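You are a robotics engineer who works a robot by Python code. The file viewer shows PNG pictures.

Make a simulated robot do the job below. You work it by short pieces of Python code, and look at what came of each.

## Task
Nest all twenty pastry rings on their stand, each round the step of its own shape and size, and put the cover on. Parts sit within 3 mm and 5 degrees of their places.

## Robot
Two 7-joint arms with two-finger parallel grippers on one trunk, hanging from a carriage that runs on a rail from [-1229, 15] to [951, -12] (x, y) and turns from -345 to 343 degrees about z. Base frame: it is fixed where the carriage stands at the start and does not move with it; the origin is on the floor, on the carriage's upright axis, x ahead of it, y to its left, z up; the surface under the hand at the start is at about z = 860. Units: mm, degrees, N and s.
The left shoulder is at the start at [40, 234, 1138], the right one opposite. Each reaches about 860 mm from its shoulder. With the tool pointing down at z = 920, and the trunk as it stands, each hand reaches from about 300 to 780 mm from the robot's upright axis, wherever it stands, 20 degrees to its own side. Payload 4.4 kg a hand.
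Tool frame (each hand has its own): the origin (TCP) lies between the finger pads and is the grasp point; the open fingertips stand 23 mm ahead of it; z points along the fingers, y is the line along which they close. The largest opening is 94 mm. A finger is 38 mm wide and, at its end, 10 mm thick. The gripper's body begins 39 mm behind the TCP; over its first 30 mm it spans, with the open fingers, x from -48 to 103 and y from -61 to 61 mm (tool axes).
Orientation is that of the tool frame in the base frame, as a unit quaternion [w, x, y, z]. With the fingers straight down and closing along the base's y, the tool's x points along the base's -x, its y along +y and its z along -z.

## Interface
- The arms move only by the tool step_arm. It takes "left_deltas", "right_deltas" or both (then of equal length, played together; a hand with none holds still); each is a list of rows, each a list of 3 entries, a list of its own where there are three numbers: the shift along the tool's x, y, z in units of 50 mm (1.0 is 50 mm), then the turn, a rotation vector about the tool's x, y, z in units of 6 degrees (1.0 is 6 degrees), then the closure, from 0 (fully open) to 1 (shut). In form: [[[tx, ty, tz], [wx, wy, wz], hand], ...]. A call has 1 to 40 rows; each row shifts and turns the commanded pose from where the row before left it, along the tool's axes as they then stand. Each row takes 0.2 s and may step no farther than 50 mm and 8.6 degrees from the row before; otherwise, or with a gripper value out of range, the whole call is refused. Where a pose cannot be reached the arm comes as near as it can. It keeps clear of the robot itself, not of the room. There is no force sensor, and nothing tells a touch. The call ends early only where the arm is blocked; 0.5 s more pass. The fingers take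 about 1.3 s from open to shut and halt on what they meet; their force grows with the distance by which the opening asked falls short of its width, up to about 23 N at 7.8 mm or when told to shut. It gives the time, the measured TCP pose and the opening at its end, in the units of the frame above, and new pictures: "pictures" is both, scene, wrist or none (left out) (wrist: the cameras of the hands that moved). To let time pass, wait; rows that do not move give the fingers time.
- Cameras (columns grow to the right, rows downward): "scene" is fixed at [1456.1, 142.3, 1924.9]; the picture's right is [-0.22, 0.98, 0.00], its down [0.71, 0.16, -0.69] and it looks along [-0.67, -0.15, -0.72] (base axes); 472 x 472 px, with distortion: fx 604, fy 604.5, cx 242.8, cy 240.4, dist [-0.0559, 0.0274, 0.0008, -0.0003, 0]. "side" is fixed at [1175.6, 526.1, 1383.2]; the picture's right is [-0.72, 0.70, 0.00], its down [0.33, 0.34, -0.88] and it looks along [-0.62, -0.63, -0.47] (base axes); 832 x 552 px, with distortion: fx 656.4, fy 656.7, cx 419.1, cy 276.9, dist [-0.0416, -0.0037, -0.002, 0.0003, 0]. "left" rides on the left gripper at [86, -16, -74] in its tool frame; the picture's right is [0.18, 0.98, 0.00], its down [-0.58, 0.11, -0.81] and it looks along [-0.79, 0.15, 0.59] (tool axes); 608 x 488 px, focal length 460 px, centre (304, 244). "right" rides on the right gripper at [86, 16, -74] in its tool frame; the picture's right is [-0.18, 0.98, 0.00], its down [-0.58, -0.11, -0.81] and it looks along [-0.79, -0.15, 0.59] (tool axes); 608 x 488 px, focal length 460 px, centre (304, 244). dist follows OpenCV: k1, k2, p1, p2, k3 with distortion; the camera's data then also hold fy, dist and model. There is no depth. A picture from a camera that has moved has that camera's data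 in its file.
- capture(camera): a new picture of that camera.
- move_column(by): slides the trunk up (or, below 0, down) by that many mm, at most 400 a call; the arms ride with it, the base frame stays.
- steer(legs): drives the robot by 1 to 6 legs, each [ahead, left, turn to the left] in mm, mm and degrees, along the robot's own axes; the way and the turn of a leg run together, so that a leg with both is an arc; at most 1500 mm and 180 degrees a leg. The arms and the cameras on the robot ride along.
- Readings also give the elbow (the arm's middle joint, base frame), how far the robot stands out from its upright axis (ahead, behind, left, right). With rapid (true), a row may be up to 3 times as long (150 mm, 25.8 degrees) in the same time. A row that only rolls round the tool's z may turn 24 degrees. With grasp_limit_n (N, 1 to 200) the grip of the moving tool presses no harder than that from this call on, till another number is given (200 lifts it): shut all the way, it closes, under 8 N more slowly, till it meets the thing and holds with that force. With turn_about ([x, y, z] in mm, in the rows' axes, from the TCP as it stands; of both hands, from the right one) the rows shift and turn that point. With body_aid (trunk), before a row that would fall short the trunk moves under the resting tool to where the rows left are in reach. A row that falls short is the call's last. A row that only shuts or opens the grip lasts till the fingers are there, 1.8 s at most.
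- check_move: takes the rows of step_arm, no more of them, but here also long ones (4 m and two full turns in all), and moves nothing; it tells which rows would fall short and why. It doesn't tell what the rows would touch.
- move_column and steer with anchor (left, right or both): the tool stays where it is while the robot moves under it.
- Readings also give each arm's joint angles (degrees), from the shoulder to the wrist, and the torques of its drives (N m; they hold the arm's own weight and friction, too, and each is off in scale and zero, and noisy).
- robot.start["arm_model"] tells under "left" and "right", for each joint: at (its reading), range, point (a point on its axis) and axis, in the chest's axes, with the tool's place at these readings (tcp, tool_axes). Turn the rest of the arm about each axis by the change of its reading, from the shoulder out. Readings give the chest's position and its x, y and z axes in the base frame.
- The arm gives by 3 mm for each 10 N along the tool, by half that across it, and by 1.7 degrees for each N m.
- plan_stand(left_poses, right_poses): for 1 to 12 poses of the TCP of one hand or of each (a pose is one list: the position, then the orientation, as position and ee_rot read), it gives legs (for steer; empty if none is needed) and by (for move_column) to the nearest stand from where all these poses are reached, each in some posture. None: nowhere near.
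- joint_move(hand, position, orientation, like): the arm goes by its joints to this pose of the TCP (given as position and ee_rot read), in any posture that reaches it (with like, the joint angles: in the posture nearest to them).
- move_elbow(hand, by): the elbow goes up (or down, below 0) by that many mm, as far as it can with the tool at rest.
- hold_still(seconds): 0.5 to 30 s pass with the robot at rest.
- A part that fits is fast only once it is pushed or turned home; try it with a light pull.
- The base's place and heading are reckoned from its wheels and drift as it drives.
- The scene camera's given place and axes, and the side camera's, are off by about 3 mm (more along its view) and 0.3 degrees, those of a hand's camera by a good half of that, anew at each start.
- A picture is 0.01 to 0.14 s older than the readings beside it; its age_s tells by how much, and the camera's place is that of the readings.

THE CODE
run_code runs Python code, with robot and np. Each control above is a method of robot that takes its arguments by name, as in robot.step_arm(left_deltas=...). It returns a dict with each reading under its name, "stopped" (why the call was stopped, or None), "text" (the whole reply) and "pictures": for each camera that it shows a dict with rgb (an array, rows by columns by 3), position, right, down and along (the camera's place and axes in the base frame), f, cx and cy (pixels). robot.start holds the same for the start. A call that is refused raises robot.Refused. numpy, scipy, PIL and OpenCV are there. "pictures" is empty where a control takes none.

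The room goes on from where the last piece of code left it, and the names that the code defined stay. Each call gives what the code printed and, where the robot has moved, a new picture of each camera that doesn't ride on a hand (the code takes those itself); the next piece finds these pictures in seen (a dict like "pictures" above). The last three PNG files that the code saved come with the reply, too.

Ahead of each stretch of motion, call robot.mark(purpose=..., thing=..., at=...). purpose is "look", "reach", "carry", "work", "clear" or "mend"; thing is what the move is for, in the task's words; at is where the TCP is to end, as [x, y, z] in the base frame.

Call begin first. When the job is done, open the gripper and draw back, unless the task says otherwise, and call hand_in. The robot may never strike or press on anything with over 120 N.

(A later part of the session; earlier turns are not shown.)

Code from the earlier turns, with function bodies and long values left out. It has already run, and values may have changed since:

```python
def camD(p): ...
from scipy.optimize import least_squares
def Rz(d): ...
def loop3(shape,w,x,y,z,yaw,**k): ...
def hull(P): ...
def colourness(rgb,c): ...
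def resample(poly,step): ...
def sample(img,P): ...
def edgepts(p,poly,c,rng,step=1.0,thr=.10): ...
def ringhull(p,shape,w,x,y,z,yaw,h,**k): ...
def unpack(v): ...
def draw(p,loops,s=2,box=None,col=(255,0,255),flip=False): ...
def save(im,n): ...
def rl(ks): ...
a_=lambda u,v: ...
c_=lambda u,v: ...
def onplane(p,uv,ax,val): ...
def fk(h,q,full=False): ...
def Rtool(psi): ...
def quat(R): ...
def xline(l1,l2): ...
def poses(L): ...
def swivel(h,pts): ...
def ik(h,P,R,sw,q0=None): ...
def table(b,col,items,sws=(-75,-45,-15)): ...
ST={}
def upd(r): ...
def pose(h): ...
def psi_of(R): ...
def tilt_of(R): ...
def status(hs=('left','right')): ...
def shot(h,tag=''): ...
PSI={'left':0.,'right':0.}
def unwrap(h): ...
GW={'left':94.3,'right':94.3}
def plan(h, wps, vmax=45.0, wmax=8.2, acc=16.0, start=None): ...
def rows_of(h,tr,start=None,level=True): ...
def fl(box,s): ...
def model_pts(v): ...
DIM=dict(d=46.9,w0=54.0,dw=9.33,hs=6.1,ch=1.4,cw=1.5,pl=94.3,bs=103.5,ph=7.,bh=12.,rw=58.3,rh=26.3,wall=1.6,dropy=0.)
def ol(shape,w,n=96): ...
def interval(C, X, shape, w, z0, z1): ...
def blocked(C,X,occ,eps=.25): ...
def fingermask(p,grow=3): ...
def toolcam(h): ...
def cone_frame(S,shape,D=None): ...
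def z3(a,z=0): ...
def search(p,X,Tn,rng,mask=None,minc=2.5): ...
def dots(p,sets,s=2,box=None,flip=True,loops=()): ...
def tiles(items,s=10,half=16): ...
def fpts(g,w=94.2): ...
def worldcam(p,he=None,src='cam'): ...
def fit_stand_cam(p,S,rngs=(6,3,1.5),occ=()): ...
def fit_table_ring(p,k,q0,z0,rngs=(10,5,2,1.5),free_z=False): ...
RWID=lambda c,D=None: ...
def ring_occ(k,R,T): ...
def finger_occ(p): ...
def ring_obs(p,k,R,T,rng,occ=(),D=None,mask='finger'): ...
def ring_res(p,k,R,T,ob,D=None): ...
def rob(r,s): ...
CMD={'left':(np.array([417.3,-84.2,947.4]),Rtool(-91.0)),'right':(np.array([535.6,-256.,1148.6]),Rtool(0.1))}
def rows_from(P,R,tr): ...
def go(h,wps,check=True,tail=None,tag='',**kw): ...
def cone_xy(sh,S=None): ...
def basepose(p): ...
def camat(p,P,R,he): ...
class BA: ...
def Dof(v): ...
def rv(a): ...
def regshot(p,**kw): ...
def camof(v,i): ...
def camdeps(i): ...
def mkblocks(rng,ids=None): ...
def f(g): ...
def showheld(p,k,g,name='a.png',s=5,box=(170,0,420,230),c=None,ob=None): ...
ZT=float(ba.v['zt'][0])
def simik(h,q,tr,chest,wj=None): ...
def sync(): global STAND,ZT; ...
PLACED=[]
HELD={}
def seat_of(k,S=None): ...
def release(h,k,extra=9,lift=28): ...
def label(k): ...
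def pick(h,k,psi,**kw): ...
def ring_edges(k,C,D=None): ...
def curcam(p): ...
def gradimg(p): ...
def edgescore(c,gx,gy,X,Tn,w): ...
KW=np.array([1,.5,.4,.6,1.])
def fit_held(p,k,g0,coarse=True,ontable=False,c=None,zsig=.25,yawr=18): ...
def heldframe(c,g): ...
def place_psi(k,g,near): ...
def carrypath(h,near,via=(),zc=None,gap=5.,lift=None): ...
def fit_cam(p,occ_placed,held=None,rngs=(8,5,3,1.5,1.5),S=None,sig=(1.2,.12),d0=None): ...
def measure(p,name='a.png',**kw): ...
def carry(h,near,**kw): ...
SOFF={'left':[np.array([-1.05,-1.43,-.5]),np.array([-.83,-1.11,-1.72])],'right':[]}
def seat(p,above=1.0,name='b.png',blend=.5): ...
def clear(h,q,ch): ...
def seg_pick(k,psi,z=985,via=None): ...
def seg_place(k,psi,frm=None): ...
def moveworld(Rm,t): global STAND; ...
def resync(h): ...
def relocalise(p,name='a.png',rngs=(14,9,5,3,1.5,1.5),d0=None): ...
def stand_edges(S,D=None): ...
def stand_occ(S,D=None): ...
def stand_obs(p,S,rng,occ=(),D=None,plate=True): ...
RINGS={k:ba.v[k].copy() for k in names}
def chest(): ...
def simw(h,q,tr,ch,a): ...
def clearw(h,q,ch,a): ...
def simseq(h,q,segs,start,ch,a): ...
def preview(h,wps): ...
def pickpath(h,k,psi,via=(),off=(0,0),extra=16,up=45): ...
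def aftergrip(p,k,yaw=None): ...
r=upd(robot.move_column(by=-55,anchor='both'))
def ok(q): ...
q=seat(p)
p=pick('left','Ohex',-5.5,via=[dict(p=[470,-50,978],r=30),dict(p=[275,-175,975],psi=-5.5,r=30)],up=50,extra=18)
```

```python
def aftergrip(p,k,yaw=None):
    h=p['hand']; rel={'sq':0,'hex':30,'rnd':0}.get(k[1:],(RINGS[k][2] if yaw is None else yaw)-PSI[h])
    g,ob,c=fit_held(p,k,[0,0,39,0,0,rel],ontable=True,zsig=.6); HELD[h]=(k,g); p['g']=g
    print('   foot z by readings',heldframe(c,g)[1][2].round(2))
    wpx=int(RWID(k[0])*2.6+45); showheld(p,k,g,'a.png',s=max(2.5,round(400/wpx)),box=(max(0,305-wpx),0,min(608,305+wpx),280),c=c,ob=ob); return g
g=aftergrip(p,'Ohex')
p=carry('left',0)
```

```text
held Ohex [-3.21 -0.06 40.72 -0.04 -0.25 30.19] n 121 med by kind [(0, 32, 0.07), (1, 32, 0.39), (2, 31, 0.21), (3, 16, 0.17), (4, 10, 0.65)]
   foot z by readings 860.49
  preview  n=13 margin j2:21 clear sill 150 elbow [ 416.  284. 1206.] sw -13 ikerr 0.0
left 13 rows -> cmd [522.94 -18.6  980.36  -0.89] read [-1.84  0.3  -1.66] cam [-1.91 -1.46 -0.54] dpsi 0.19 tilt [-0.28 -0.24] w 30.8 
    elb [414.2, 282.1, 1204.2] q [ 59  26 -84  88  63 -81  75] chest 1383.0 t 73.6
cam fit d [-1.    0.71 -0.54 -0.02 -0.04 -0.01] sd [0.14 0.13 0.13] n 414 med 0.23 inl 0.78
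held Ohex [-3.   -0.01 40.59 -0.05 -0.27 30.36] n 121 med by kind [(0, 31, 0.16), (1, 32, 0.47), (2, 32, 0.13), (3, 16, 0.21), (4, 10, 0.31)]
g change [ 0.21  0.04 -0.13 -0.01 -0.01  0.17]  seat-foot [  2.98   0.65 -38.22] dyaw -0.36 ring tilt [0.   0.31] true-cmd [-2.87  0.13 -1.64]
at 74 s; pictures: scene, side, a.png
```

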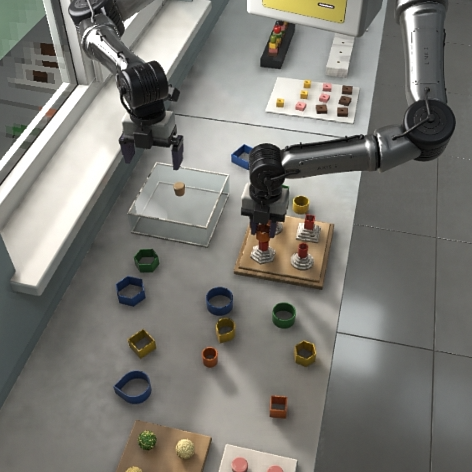

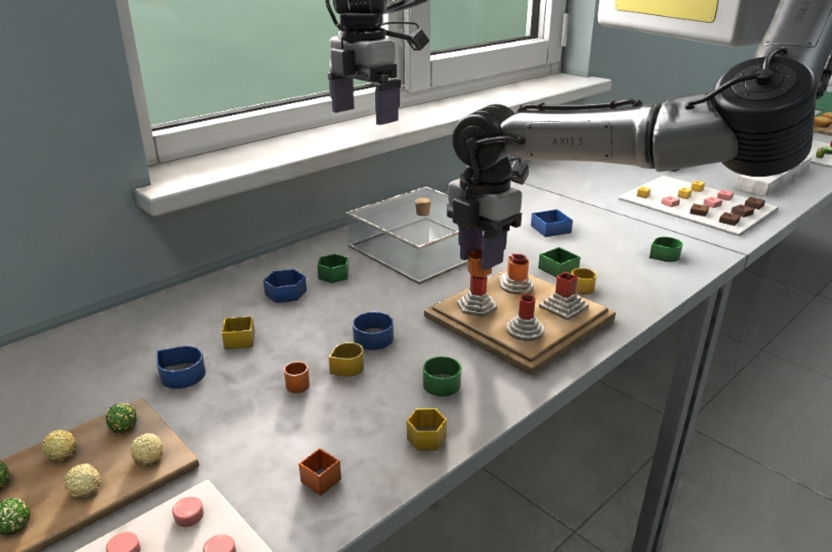

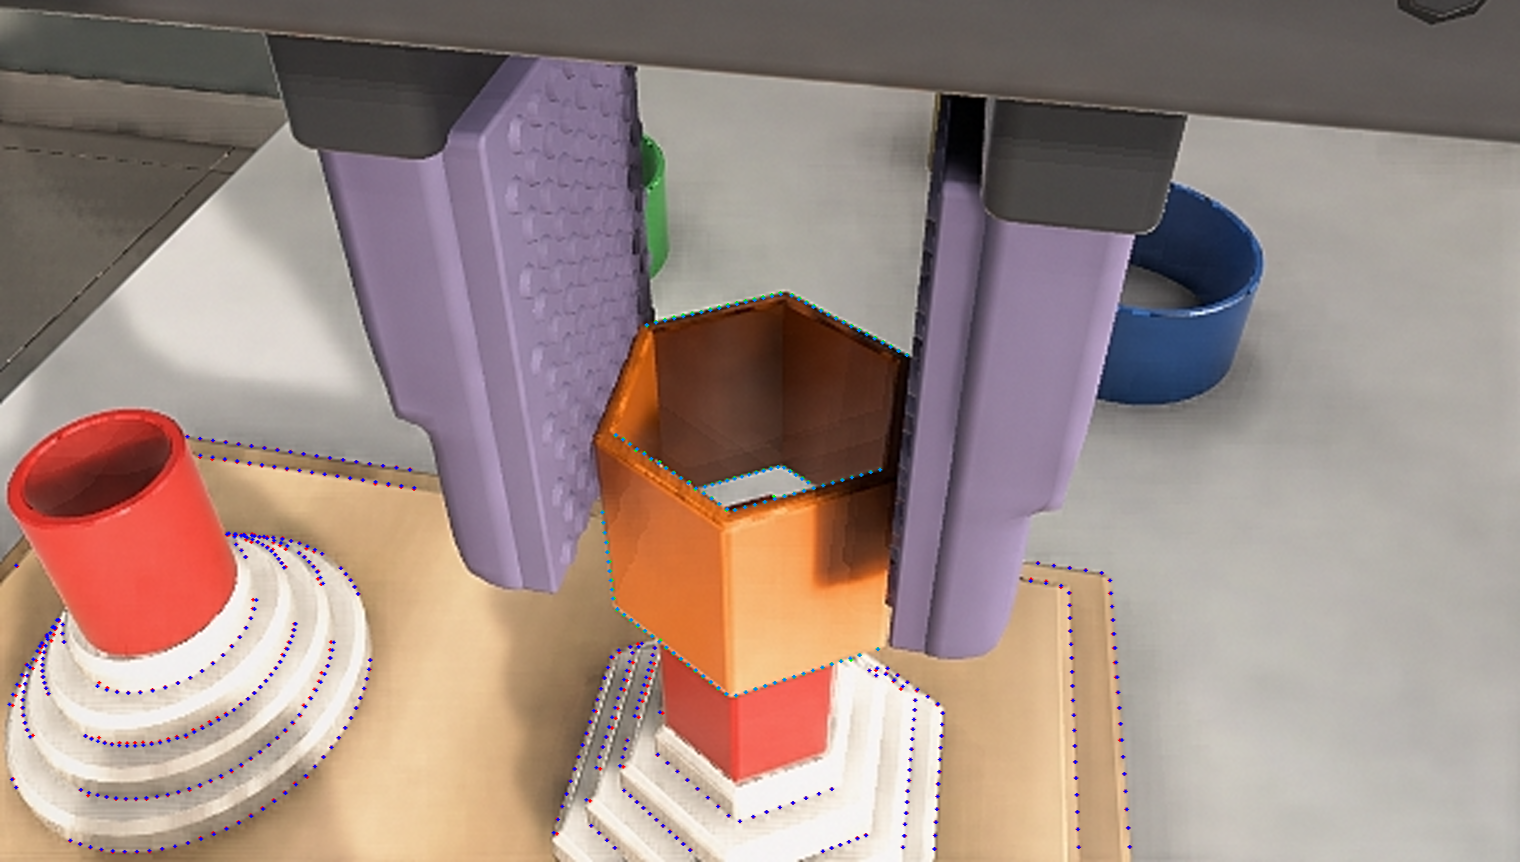

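```python
def lower(p,above=9.,blend=.5):
    h=p['hand']; k,g=HELD[h]; d=p['d'].copy(); oh=p['fit']['TP']-p['cmd'][:3]
    if SOFF[h]:
        n=len(SOFF[h][-4:]); d[:2]+=(blend*n/(n+.5)*(oh-np.mean(SOFF[h][-4:],0)))[:2]
    tgt=CMD[h][0]+d+[0,0,above]; psi=PSI[h]+p['dy']; tgt=tgt-(Rtool(psi)-Rtool(PSI[h]))@g[:3]
    q=go(h,[dict(p=[tgt[0],tgt[1],CMD[h][0][2]-2],psi=psi,v=6,r=1.5),dict(p=tgt,v=12)],tag='low'+k); measure(q); return q
p2_=lower(p)
```

```text
left 4 rows -> cmd [525.06 -18.11 951.14  -1.25] read [-0.96 -1.49 -1.84] cam [ 0.47 -1.34 -1.87] dpsi 0.08 tilt [-0.45 -0.23] w 30.8 
    elb [412.4, 277.3, 1198.3] q [ 58  24 -86  84  62 -78  72] chest 1383.1 t 74.9
cam fit d [-1.27  1.5  -0.24 -0.03 -0.03 -0.01] sd [0.11 0.09 0.11] n 346 med 0.22 inl 0.84
held Ohex [-3.17 -0.04 40.64 -0.06 -0.3  30.39] n 111 med by kind [(0, 32, 0.3), (1, 32, 0.26), (2, 32, 0.26), (3, 5, 0.92), (4, 10, 0.26)]
g change [ 0.04  0.01 -0.07 -0.02 -0.05  0.2 ]  seat-foot [-0.59  0.27 -8.49] dyaw 0.14 ring tilt [0.07 0.32] true-cmd [-1.52  0.08 -2.1 ]
at 75 s; pictures: scene, side, a.png
```

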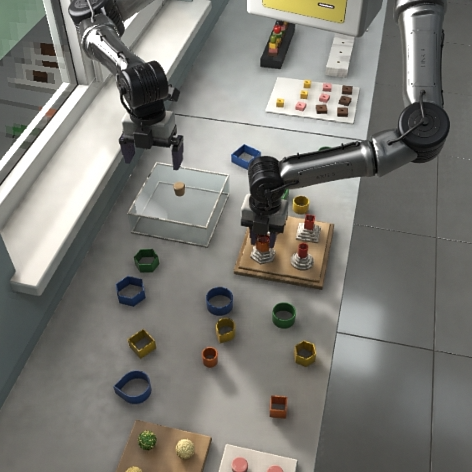

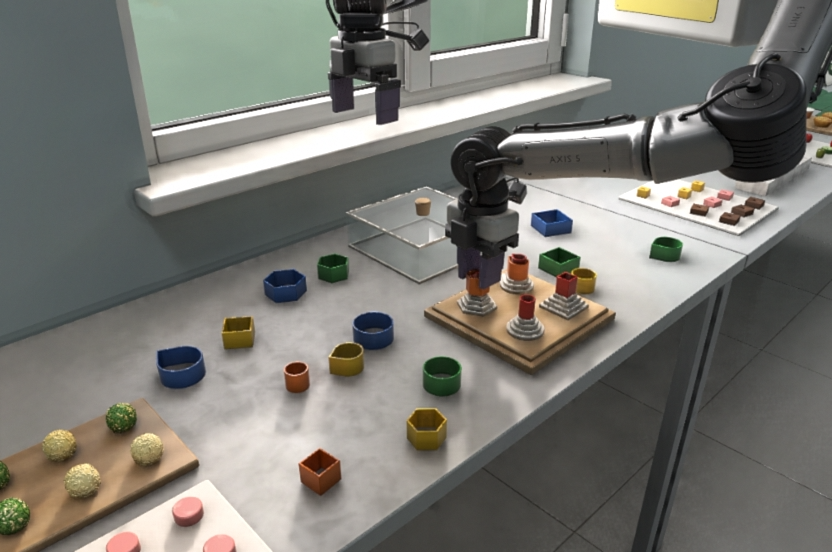

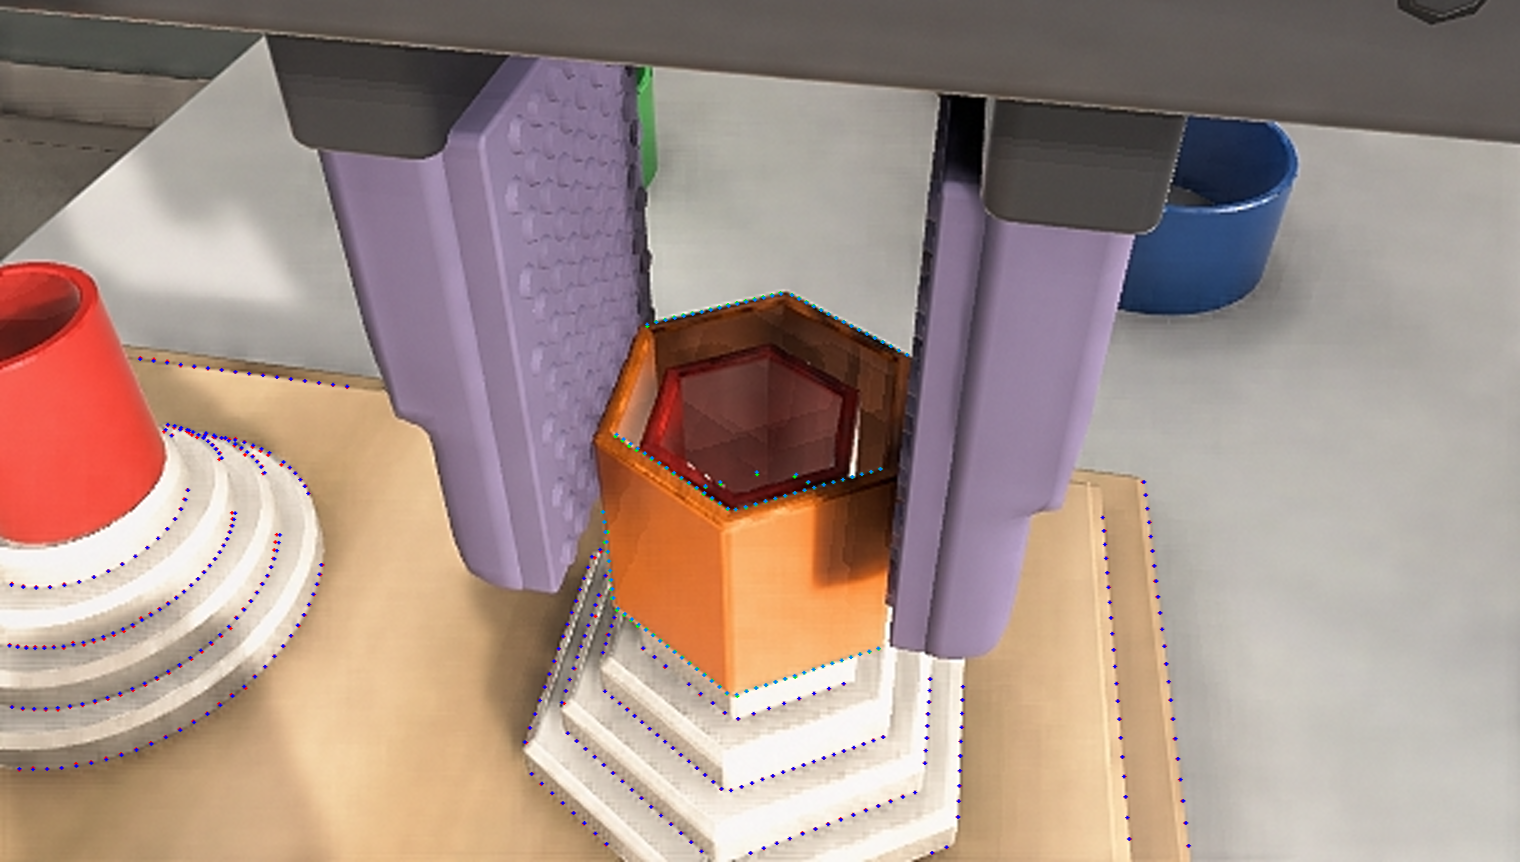

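```python
q=seat(p2_,blend=0); ok(q); release('left','Ohex')
def seg_pick(k,psi,z=970,via=None): 
    x,y=RINGS[k][:2]; return (k,(via or [])+[dict(p=[x,y,z],psi=psi,r=40),dict(p=[x,y,899])])
def seg_place(k,psi):
    s_=seat_of(k)[1]; x,y=RINGS[k][:2]; return ('>'+k,[dict(p=[x,y,960],r=40),dict(p=[s_[0],s_[1],990],psi=psi,r=10),dict(p=s_+[0,0,39]),dict(p=[s_[0],s_[1],965])])
ch0,a0=chest()
def ride(h,b,a):
    P=(CMD[h][0]-ch0)@Rz(a0); return Rz(a)@P+[b,0,ch0[2]],PSI[h]-a0+a
print({k:RINGS[k].round(1).tolist() for k in RINGS if k not in PLACED})
for b in(280,300):
    ch=np.array([b,0,ch0[2]]); print('b',b,ride('left',b,0),ride('right',b,0))
    simseq('left',ST['left_joint angles'],[seg_pick('Osq',7.6),seg_place('Osq',-.7),seg_pick('Yhex',16),seg_place('Yhex',0),seg_pick('Ornd',0),seg_place('Ornd',-15),seg_pick('Ydrop',5),seg_place('Ydrop',-74)],ride('left',b,0),ch,0)
    for a,c1,d1 in((54,89,86),(-36,-1,-44)):
        simseq('right',ST['right_joint angles'],[('wait',[dict(p=[850,-290,1050],psi=a/2)]),seg_pick('Ysq',a),seg_place('Ysq',c1),seg_pick('Bdrop',d1)],ride('right',b,0),ch,0)
```

```text
left 2 rows -> cmd [524.48 -17.85 943.66  -1.11] read [-0.48 -0.05 -0.86] cam [ 1.04  0.57 -2.27] dpsi 0.00 tilt [-0.37 -0.24] w 30.8 
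    elb [409.6, 277.0, 1194.6] q [ 57  24 -86  83  61 -77  72] chest 1383.1 t 75.7
cam fit d [-1.68  0.27 -0.36 -0.03 -0.01 -0.04] sd [0.11 0.08 0.11] n 304 med 0.22 inl 0.78
held Ohex [-3.29  0.01 40.68 -0.05 -0.32 29.98] n 111 med by kind [(0, 32, 0.31), (1, 32, 0.24), (2, 32, 0.64), (3, 5, 0.51), (4, 10, 0.45)]
g change [-0.08  0.07 -0.04 -0.01 -0.07 -0.21]  seat-foot [-0.26 -0.48 -1.14] dyaw 0.55 ring tilt [0.02 0.32] true-cmd [-1.4   0.53 -1.92]
released Ohex w 40.2 t 77.3
{'Bsq': [172.1, -136.0, 65.3], 'Gsq': [303.4, -25.2, 82.3], 'Yrnd': [330.6, 41.4, 210.0], 'Gdrop': [117.5, 80.2, -28.7], 'Ghex': [594.0, -282.2, 14.8], 'Bhex': [689.1, -286.1, 56.8], 'Ysq': [816.1, -215.6, -35.6], 'Bdrop': [915.2, -195.0, 290.7], 'Ornd': [817.2, -69.4, 53.7], 'Ydrop': [744.3, -54.5, 348.3], 'Brnd': [673.5, -85.5, 25.0], 'Grnd': [680.4, 58.6, 13.2], 'Yhex': [766.6, 117.0, 46.4], 'Osq': [895.9, 85.8, 7.0]}
b 280 (array([795.8 ,  98.8 , 971.66]), np.float64(11.665221796501987)) (array([ 859.55, -129.07, 1150.07]), np.float64(13.068439874039273))
  Osq      n= 7 margin j2:30 clear sill 429 elbow [ 643.  247. 1191.] sw -13 ikerr 0.0
  >Osq     n=18 margin j4:5 clear sill 420 elbow [ 534.  386. 1114.] sw -32 ikerr 0.0
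  Yhex     n=12 margin j4:8 clear sill 424 elbow [ 600.  374. 1175.] sw -10 ikerr 0.0
  >Yhex    n=15 margin j6:20 clear sill 325 elbow [ 593.  302. 1133.] sw -26 ikerr 0.0
  Ornd     n=11 margin j2:18 clear sill 270 elbow [ 630.  171. 1180.] sw -17 ikerr 0.0
  >Ornd    n=15 margin j4:14 clear sill 271 elbow [ 581.  394. 1164.] sw -16 ikerr 0.0
  Ydrop    n=10 margin j4:17 clear sill 285 elbow [ 622.  232. 1160.] sw -18 ikerr 0.0
  >Ydrop   n=18 margin j4:15 clear sill 286 elbow [ 622.  250. 1160.] sw -17 ikerr 0.0
  wait     n= 7 margin j6:21 clear glass 46 elbow [ 586. -474. 1268.] sw -6 ikerr 0.0
  Ysq      n= 8 margin j6:34 clear glass 48 elbow [ 593. -413. 1197.] sw -3 ikerr 0.0
  >Ysq     n=19 margin j6:15 clear sill 62 elbow [ 578. -219. 1110.] sw -33 ikerr 0.0
  Bdrop    n=17 margin j6:19 clear sill 78 elbow [ 645. -305. 1208.] sw -1 ikerr 0.0
  wait     n= 7 margin j6:21 clear glass 47 elbow [ 583. -473. 1259.] sw -8 ikerr 0.0
  Ysq      n= 7 margin j6:32 clear glass 50 elbow [ 581. -411. 1179.] sw -10 ikerr 0.0
  >Ysq     n=19 margin j6:11 clear sill 39 elbow [ 554. -227. 1089.] sw -39 ikerr 0.0
  Bdrop    n=17 margin j6:14 clear sill 45 elbow [ 634. -303. 1188.] sw -15 ikerr 0.0
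b 300 (array([815.8 ,  98.8 , 971.66]), np.float64(11.665221796501987)) (array([ 879.55, -129.07, 1150.07]), np.float64(13.068439874039273))
  Osq      n= 6 margin j2:33 clear sill 429 elbow [ 658.  272. 1186.] sw -13 ikerr 0.0
  >Osq     n=18 margin j4:4 clear sill 420 elbow [ 546.  382. 1105.] sw -36 ikerr 0.0
  Yhex     n=12 margin j4:7 clear sill 424 elbow [ 614.  383. 1173.] sw -10 ikerr 0.0
  >Yhex    n=15 margin j6:18 clear sill 325 elbow [ 607.  299. 1126.] sw -27 ikerr 0.0
  Ornd     n=11 margin j2:21 clear sill 270 elbow [ 649.  187. 1175.] sw -17 ikerr 0.0
  >Ornd    n=15 margin j4:11 clear sill 271 elbow [ 596.  392. 1158.] sw -17 ikerr 0.0
  Ydrop    n=10 margin j4:15 clear sill 285 elbow [ 638.  240. 1155.] sw -19 ikerr 0.0
  >Ydrop   n=18 margin j4:14 clear sill 286 elbow [ 637.  240. 1153.] sw -19 ikerr 0.0
  wait     n= 7 margin j6:21 clear glass 34 elbow [ 595. -486. 1269.] sw -5 ikerr 0.0
  Ysq      n= 8 margin j6:34 clear glass 36 elbow [ 605. -425. 1197.] sw -3 ikerr 0.0
  >Ysq     n=19 margin j6:14 clear sill 57 elbow [ 589. -213. 1102.] sw -35 ikerr 0.0
  Bdrop    n=17 margin j6:17 clear sill 73 elbow [ 658. -333. 1209.] sw 0 ikerr 0.0
  wait     n= 7 margin j6:21 clear glass 35 elbow [ 591. -485. 1259.] sw -8 ikerr 0.0
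  Ysq      n= 7 margin j6:32 clear glass 38 elbow [ 592. -423. 1178.] sw -10 ikerr 0.0
  >Ysq     n=19 margin j6:9 clear sill 34 elbow [ 564. -222. 1081.] sw -42 ikerr 0.0
  Bdrop    n=17 margin j6:13 clear sill 40 elbow [ 643. -330. 1183.] sw -15 ikerr 0.0
at 77 s; pictures: scene, side, b.png
```

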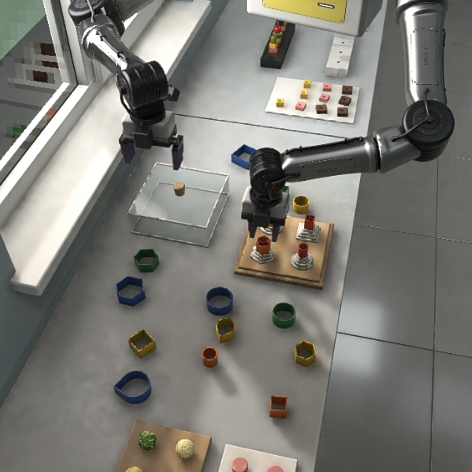

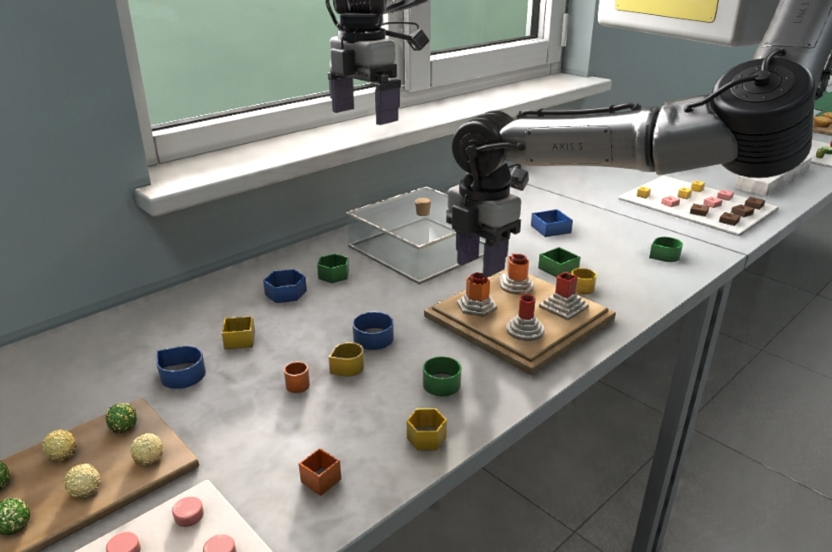

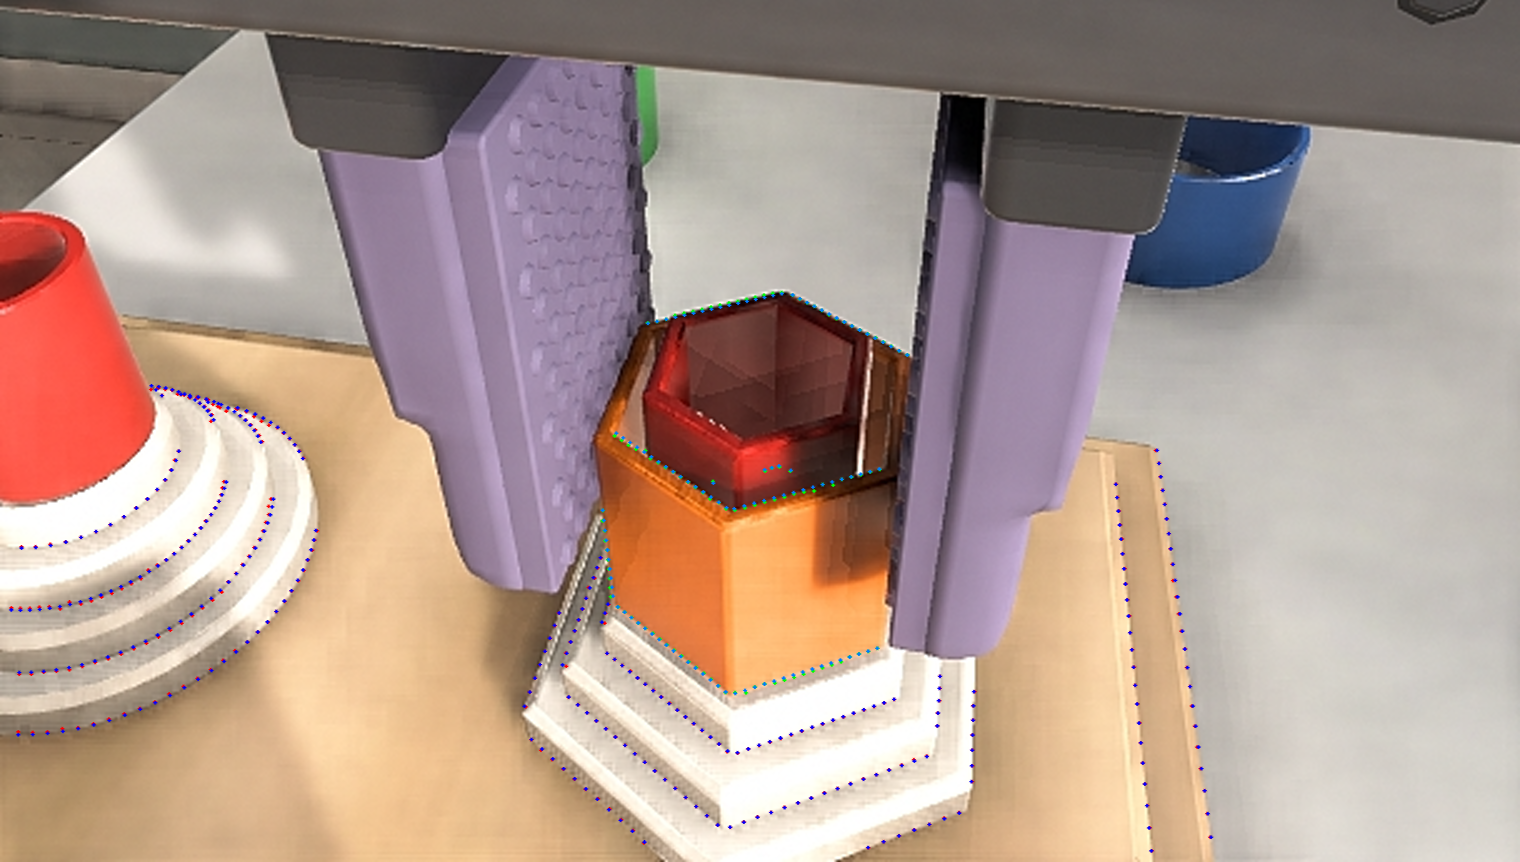

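```python
robot.mark(purpose='reach',thing=label('Osq'),at=[896,86,899])
r=upd(robot.steer(legs=[[279,43,12.8]])); print(r['text'])
PSI['left']+=13; PSI['right']+=13
pl_=resync('left'); pr_=resync('right')
def fit_ring_t(c,k,q0,rngs=(12,7,4,2,1.5),occ=()):
    v=np.array(q0,float); v0=v.copy()
    for rng in rngs:
        ob=ring_obs(c,k,Rz(v[2]),np.r_[v[:2],ZT],rng,occ); m=np.isin(ob[3],(0,1,4)) if rng>3 else np.ones(len(ob[0]),bool); ob=tuple(o[m] for o in ob)
        if len(ob[0])<15: return None,ob
        v=least_squares(lambda v:np.r_[rob(ring_res(c,k,Rz(v[2]),np.r_[v[:2],ZT],ob),max(.4,rng/3))*KW[ob[3]],(v-v0)*[.1,.1,.1]],v).x
    res=ring_res(c,k,Rz(v[2]),np.r_[v[:2],ZT],ob); print(k,v,'moved',v-v0,'n',len(res),'med %.2f'%np.median(np.abs(res))); return v,ob
c=curcam(pl_); v_,ob=fit_ring_t(c,'Osq',RINGS['Osq'])
L=lambda k:[loop3(k[1:],RWID(k[0]),*RINGS[k][:2],z,RINGS[k][2]) for z in(ZT,ZT+DIM['rh'])]
save(dots(c,[(ob[1],(0,255,0))],2,(0,0,608,345),loops=L('Osq')),'a.png')
save(dots(curcam(pr_),[],2,(0,0,608,345),loops=L('Osq')+L('Bdrop')),'b.png')
```

```text
time: 79.6
left_position: [801.1, 98.8, 971.9]
left_ee_rot: [-0.002, -0.104, 0.995, -0.002]
left_gripper_width: 40.2
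left_joint angles: [58.7, 25.5, -84.6, 86.4, 62.7, -80.1, 73.4]
left_joint torques: [21.0, 0.96, 6.89, 1.89, -0.03, -0.24, -0.22]
left_elbow: [626.6, 366.7, 1202.4]
right_position: [868.1, -128.0, 1149.8]
right_ee_rot: [0.001, -0.116, 0.993, 0.0]
right_gripper_width: 94.0
right_joint angles: [74.0, 27.9, -77.1, 86.4, 75.5, -94.1, 43.2]
right_joint torques: [16.43, 2.61, 8.6, 3.62, -0.01, 0.0, 0.05]
right_elbow: [665.2, -383.3, 1295.7]
trunk travel left (down, up): [-520.0, 250.0]
robot x, y, heading: [284.8, -1.7, 0.2]
stands out: [633.0, 94.0, 440.0, 460.0]
chest position: [286.5, -4.1, 1384.2]
chest axes: [[1.0, 0.0066, 0.0002], [-0.0066, 1.0, 0.0001], [-0.0002, -0.0001, 1.0]]
left sync [801.7   99.03 971.83] psi 11.98 tilt [-0.24 -0.24] elb [626.6, 366.7, 1202.4]
right sync [ 867.47 -128.57 1149.66] psi 13.36 tilt [0.12 0.08] elb [665.2, -383.3, 1295.7]
Osq [897.02  86.15   6.63] moved [ 1.13  0.37 -0.39] n 55 med 0.14
at 80 s; pictures: scene, side, a.png, b.png
```

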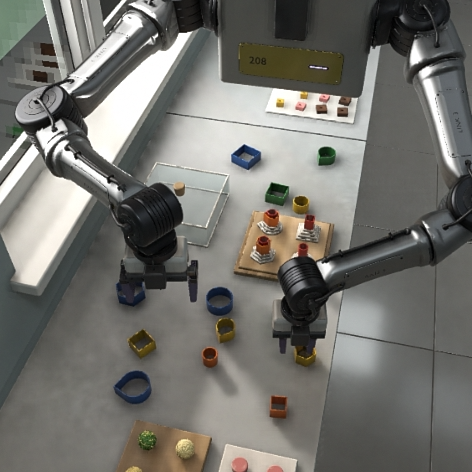

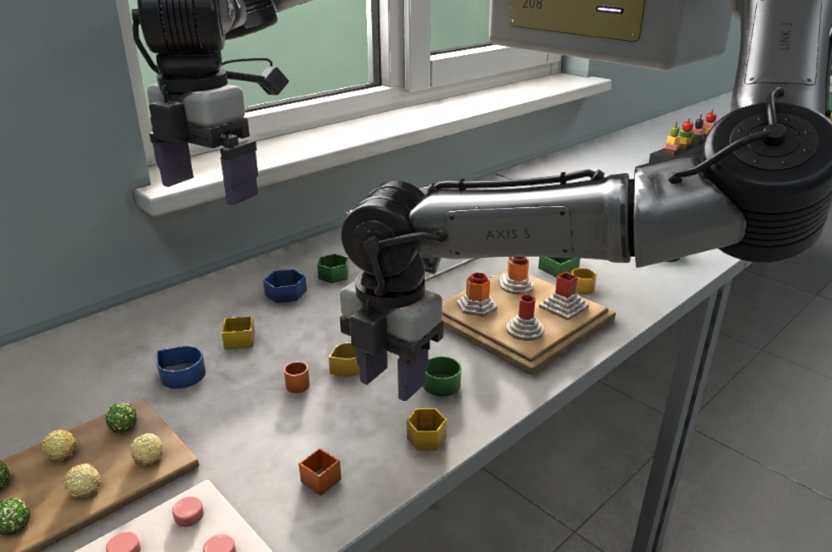

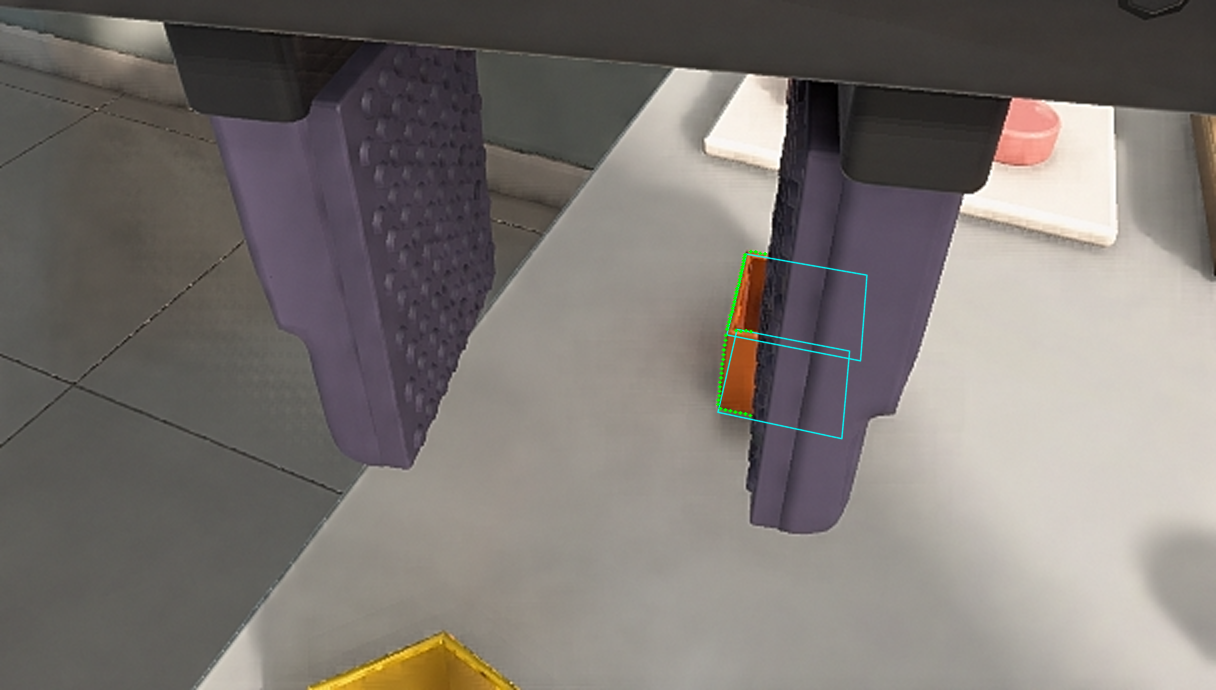

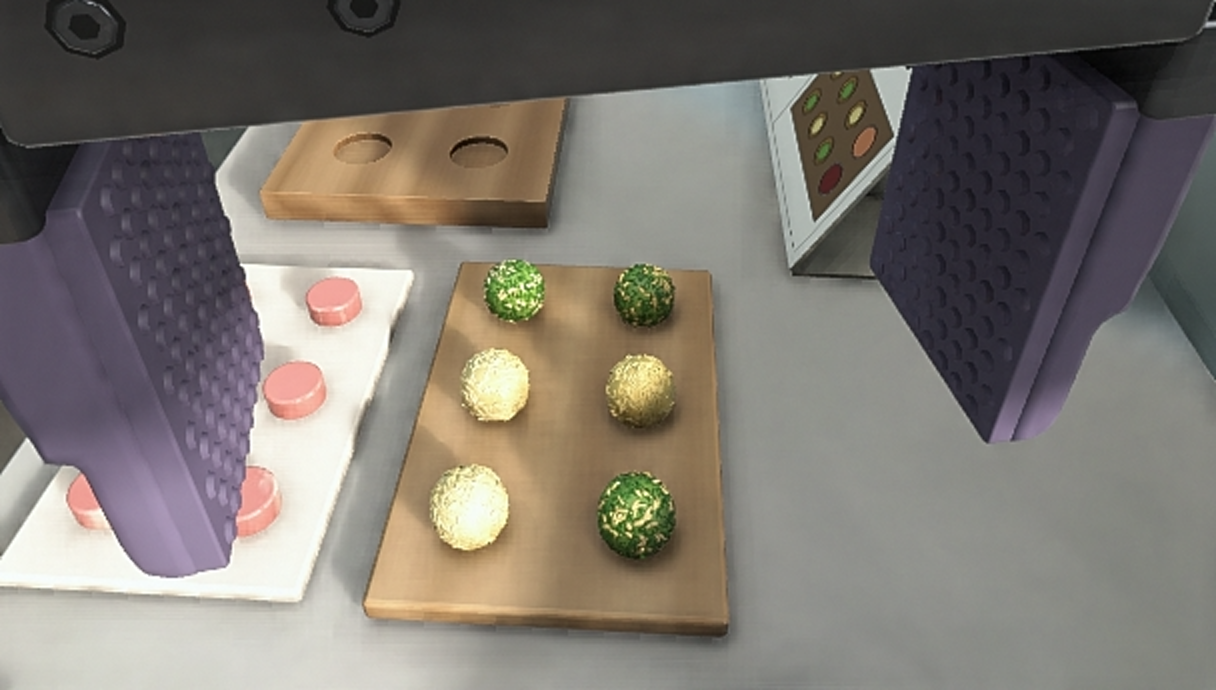

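```python
moveworld(np.eye(3),np.array([1.,.3,0]))
def checkall(h,pts):
    tr=np.array([np.r_[p_,s_,GW[h]] for p_,s_ in pts]); t=robot.check_move(**{h+'_deltas':rows_from(*CMD[h],tr)})['text']; print(t)
    if 'every row is in reach' not in t: raise RuntimeError(t)
def trip(h,k,a,b_,z=985):
    x,y=RINGS[k][:2]; s_=seat_of(k)[1]; checkall(h,[([x,y,950],a),([x,y,898],a),([x,y,960],a),([s_[0],s_[1],z],b_),(s_+[0,0,39],b_)])
trip('left','Osq',7,-1,992)
p=pick('left','Osq',6.8,up=50); g=aftergrip(p,'Osq'); import shutil; shutil.copy('a.png','c.png')
p=carry('left',0,lift=965,via=[dict(p=[600,78,990],psi=1,r=60)],zc=988)
```

```text
every row is in reach
  preview  n= 7 margin j2:31 clear sill 430 elbow [ 646.  251. 1190.] sw -13 ikerr 0.0
left 8 rows -> cmd [896.89  86.08 898.49   6.8 ] read [ 2.81  1.22 -0.29] cam [ 3.21  0.95 -0.97] dpsi -0.21 tilt [-0.23 -0.11] w 30.9 
    elb [646.3, 249.1, 1185.7] q [ 58   7 -82  43  65 -70  44] chest 1384.1 t 82.7
held Osq [ 3.29  0.11 37.91  0.05 -0.21 -0.33] n 115 med by kind [(0, 24, 0.1), (1, 24, 0.12), (2, 24, 0.28), (3, 27, 0.34), (4, 16, 0.09)]
   foot z by readings 859.96
  preview  n=16 margin j4:5 clear sill 425 elbow [ 531.  388. 1112.] sw -34 ikerr 0.0
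left 16 rows -> cmd [439.43  75.07 976.41  -0.37] read [-1.13  1.13  1.39] cam [0.32 1.41 1.54] dpsi -0.22 tilt [-0.16 -0.42] w 30.8 
    elb [537.0, 389.5, 1112.7] q [  39   29 -104  139   32  -99  109] chest 1384.3 t 86.3
cam fit d [-0.86  0.46  0.68  0.14  0.17 -0.01] sd [0.17 0.16 0.19] n 358 med 0.27 inl 0.81
held Osq [ 3.42  0.04 37.87  0.06 -0.2  -0.22] n 115 med by kind [(0, 24, 0.1), (1, 24, 0.2), (2, 24, 0.15), (3, 27, 0.11), (4, 16, 0.07)]
g change [ 0.14 -0.07 -0.04  0.01  0.01  0.11]  seat-foot [  1.61  -1.51 -40.8 ] dyaw 0.11 ring tilt [0.11 0.17] true-cmd [-1.26  1.73  2.14]
at 86 s; pictures: scene, side, c.png, a.png
```

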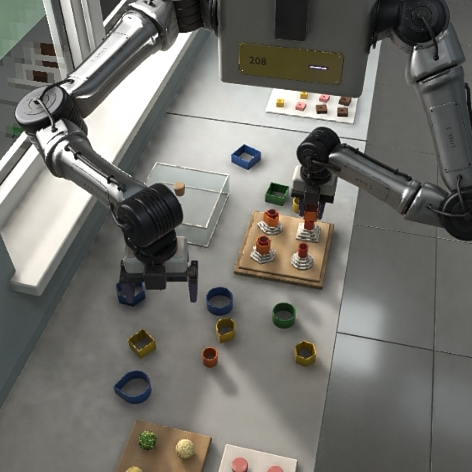

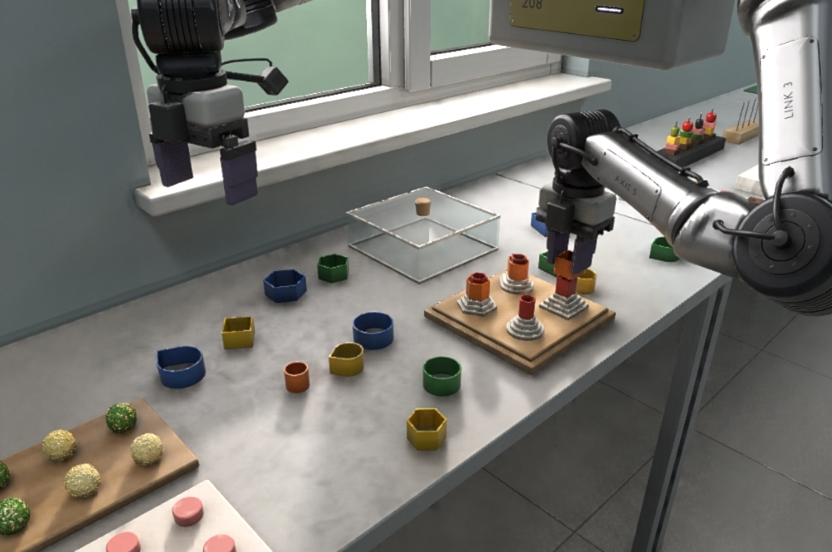

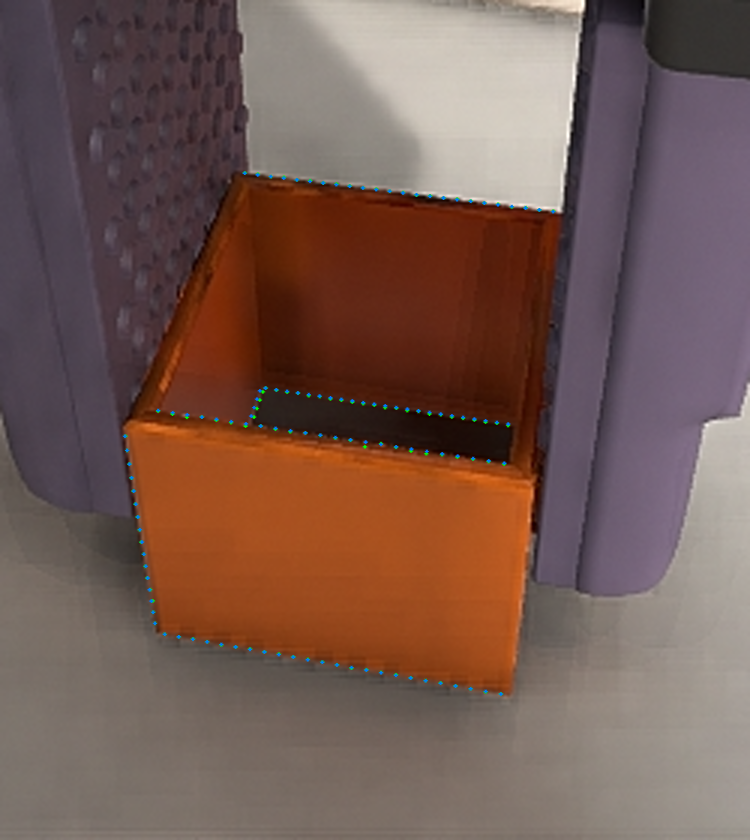

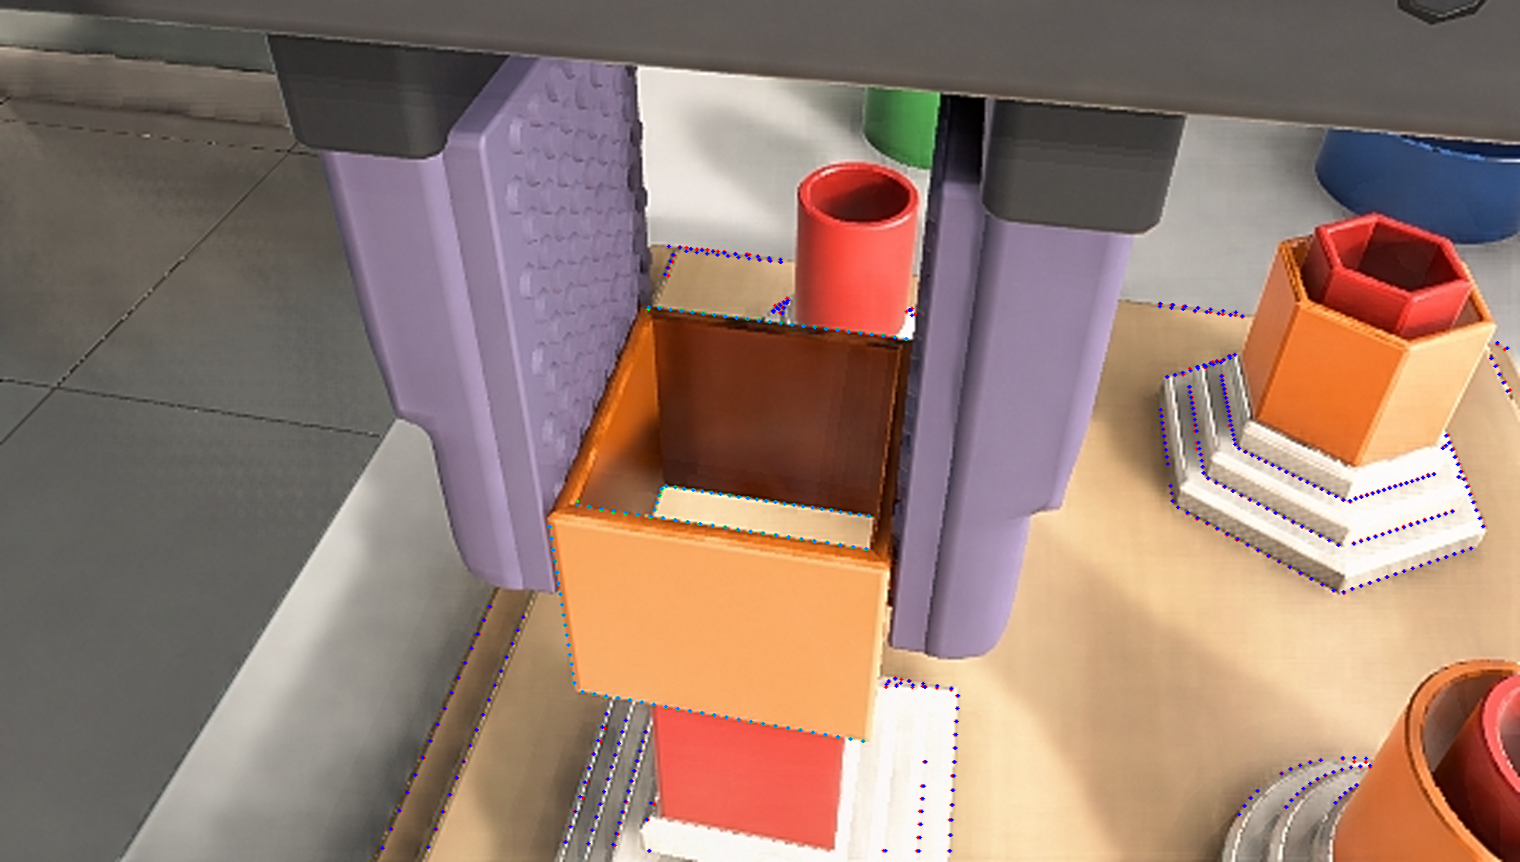

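```python
def finish(p,blend=.4):
    p2=lower(p,above=8.5,blend=blend)
    if np.hypot(*p2['d'][:2])>2.2 or abs(p2['g'][2]-HELD[p['hand']][1][2])>.8: raise RuntimeError('look first')
    q=seat(p2,blend=0); ok(q); return q
q=finish(p)
```

```text
left 4 rows -> cmd [441.04  73.56 944.11  -0.26] read [-0.64  0.54  1.69] cam [1.06 1.43 0.14] dpsi -0.25 tilt [-0.03 -0.42] w 30.8 
    elb [529.5, 392.1, 1112.8] q [  38   30 -106  133   29  -94  108] chest 1384.9 t 87.5
cam fit d [-0.26  0.71  0.55  0.08  0.18  0.04] sd [0.07 0.09 0.11] n 443 med 0.29 inl 0.78
held Osq [ 3.29  0.46 37.92 -0.02 -0.31 -0.13] n 114 med by kind [(0, 24, 0.1), (1, 24, 0.07), (2, 24, 0.26), (3, 10, 0.54), (4, 32, 0.2)]
g change [-0.    0.34  0.01 -0.07 -0.1   0.2 ]  seat-foot [-1.4  -0.33 -7.76] dyaw -0.07 ring tilt [-0.06  0.33] true-cmd [-0.05  1.69  1.47]
left 2 rows -> cmd [439.64  73.23 937.34  -0.33] read [0.56 0.17 0.76] cam [0.62 0.88 0.93] dpsi -0.16 tilt [-0.29 -0.35] w 30.8 
    elb [528.6, 390.5, 1108.5] q [  38   29 -106  132   29  -93  107] chest 1384.9 t 88.1
cam fit d [-0.44  0.98  1.81  0.14  0.1   0.06] sd [0.07 0.08 0.1 ] n 459 med 0.25 inl 0.84
held Osq [ 3.25  0.47 37.95  0.   -0.32 -0.19] n 120 med by kind [(0, 24, 0.09), (1, 24, 0.1), (2, 24, 0.17), (3, 16, 0.69), (4, 32, 0.2)]
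g change [-0.04  0.36  0.04 -0.05 -0.11  0.14]  seat-foot [-0.16  0.11 -2.17] dyaw -0.04 ring tilt [0.04 0.21] true-cmd [0.15 1.5  2.66]
at 88 s; pictures: scene, side, a.png, b.png
```

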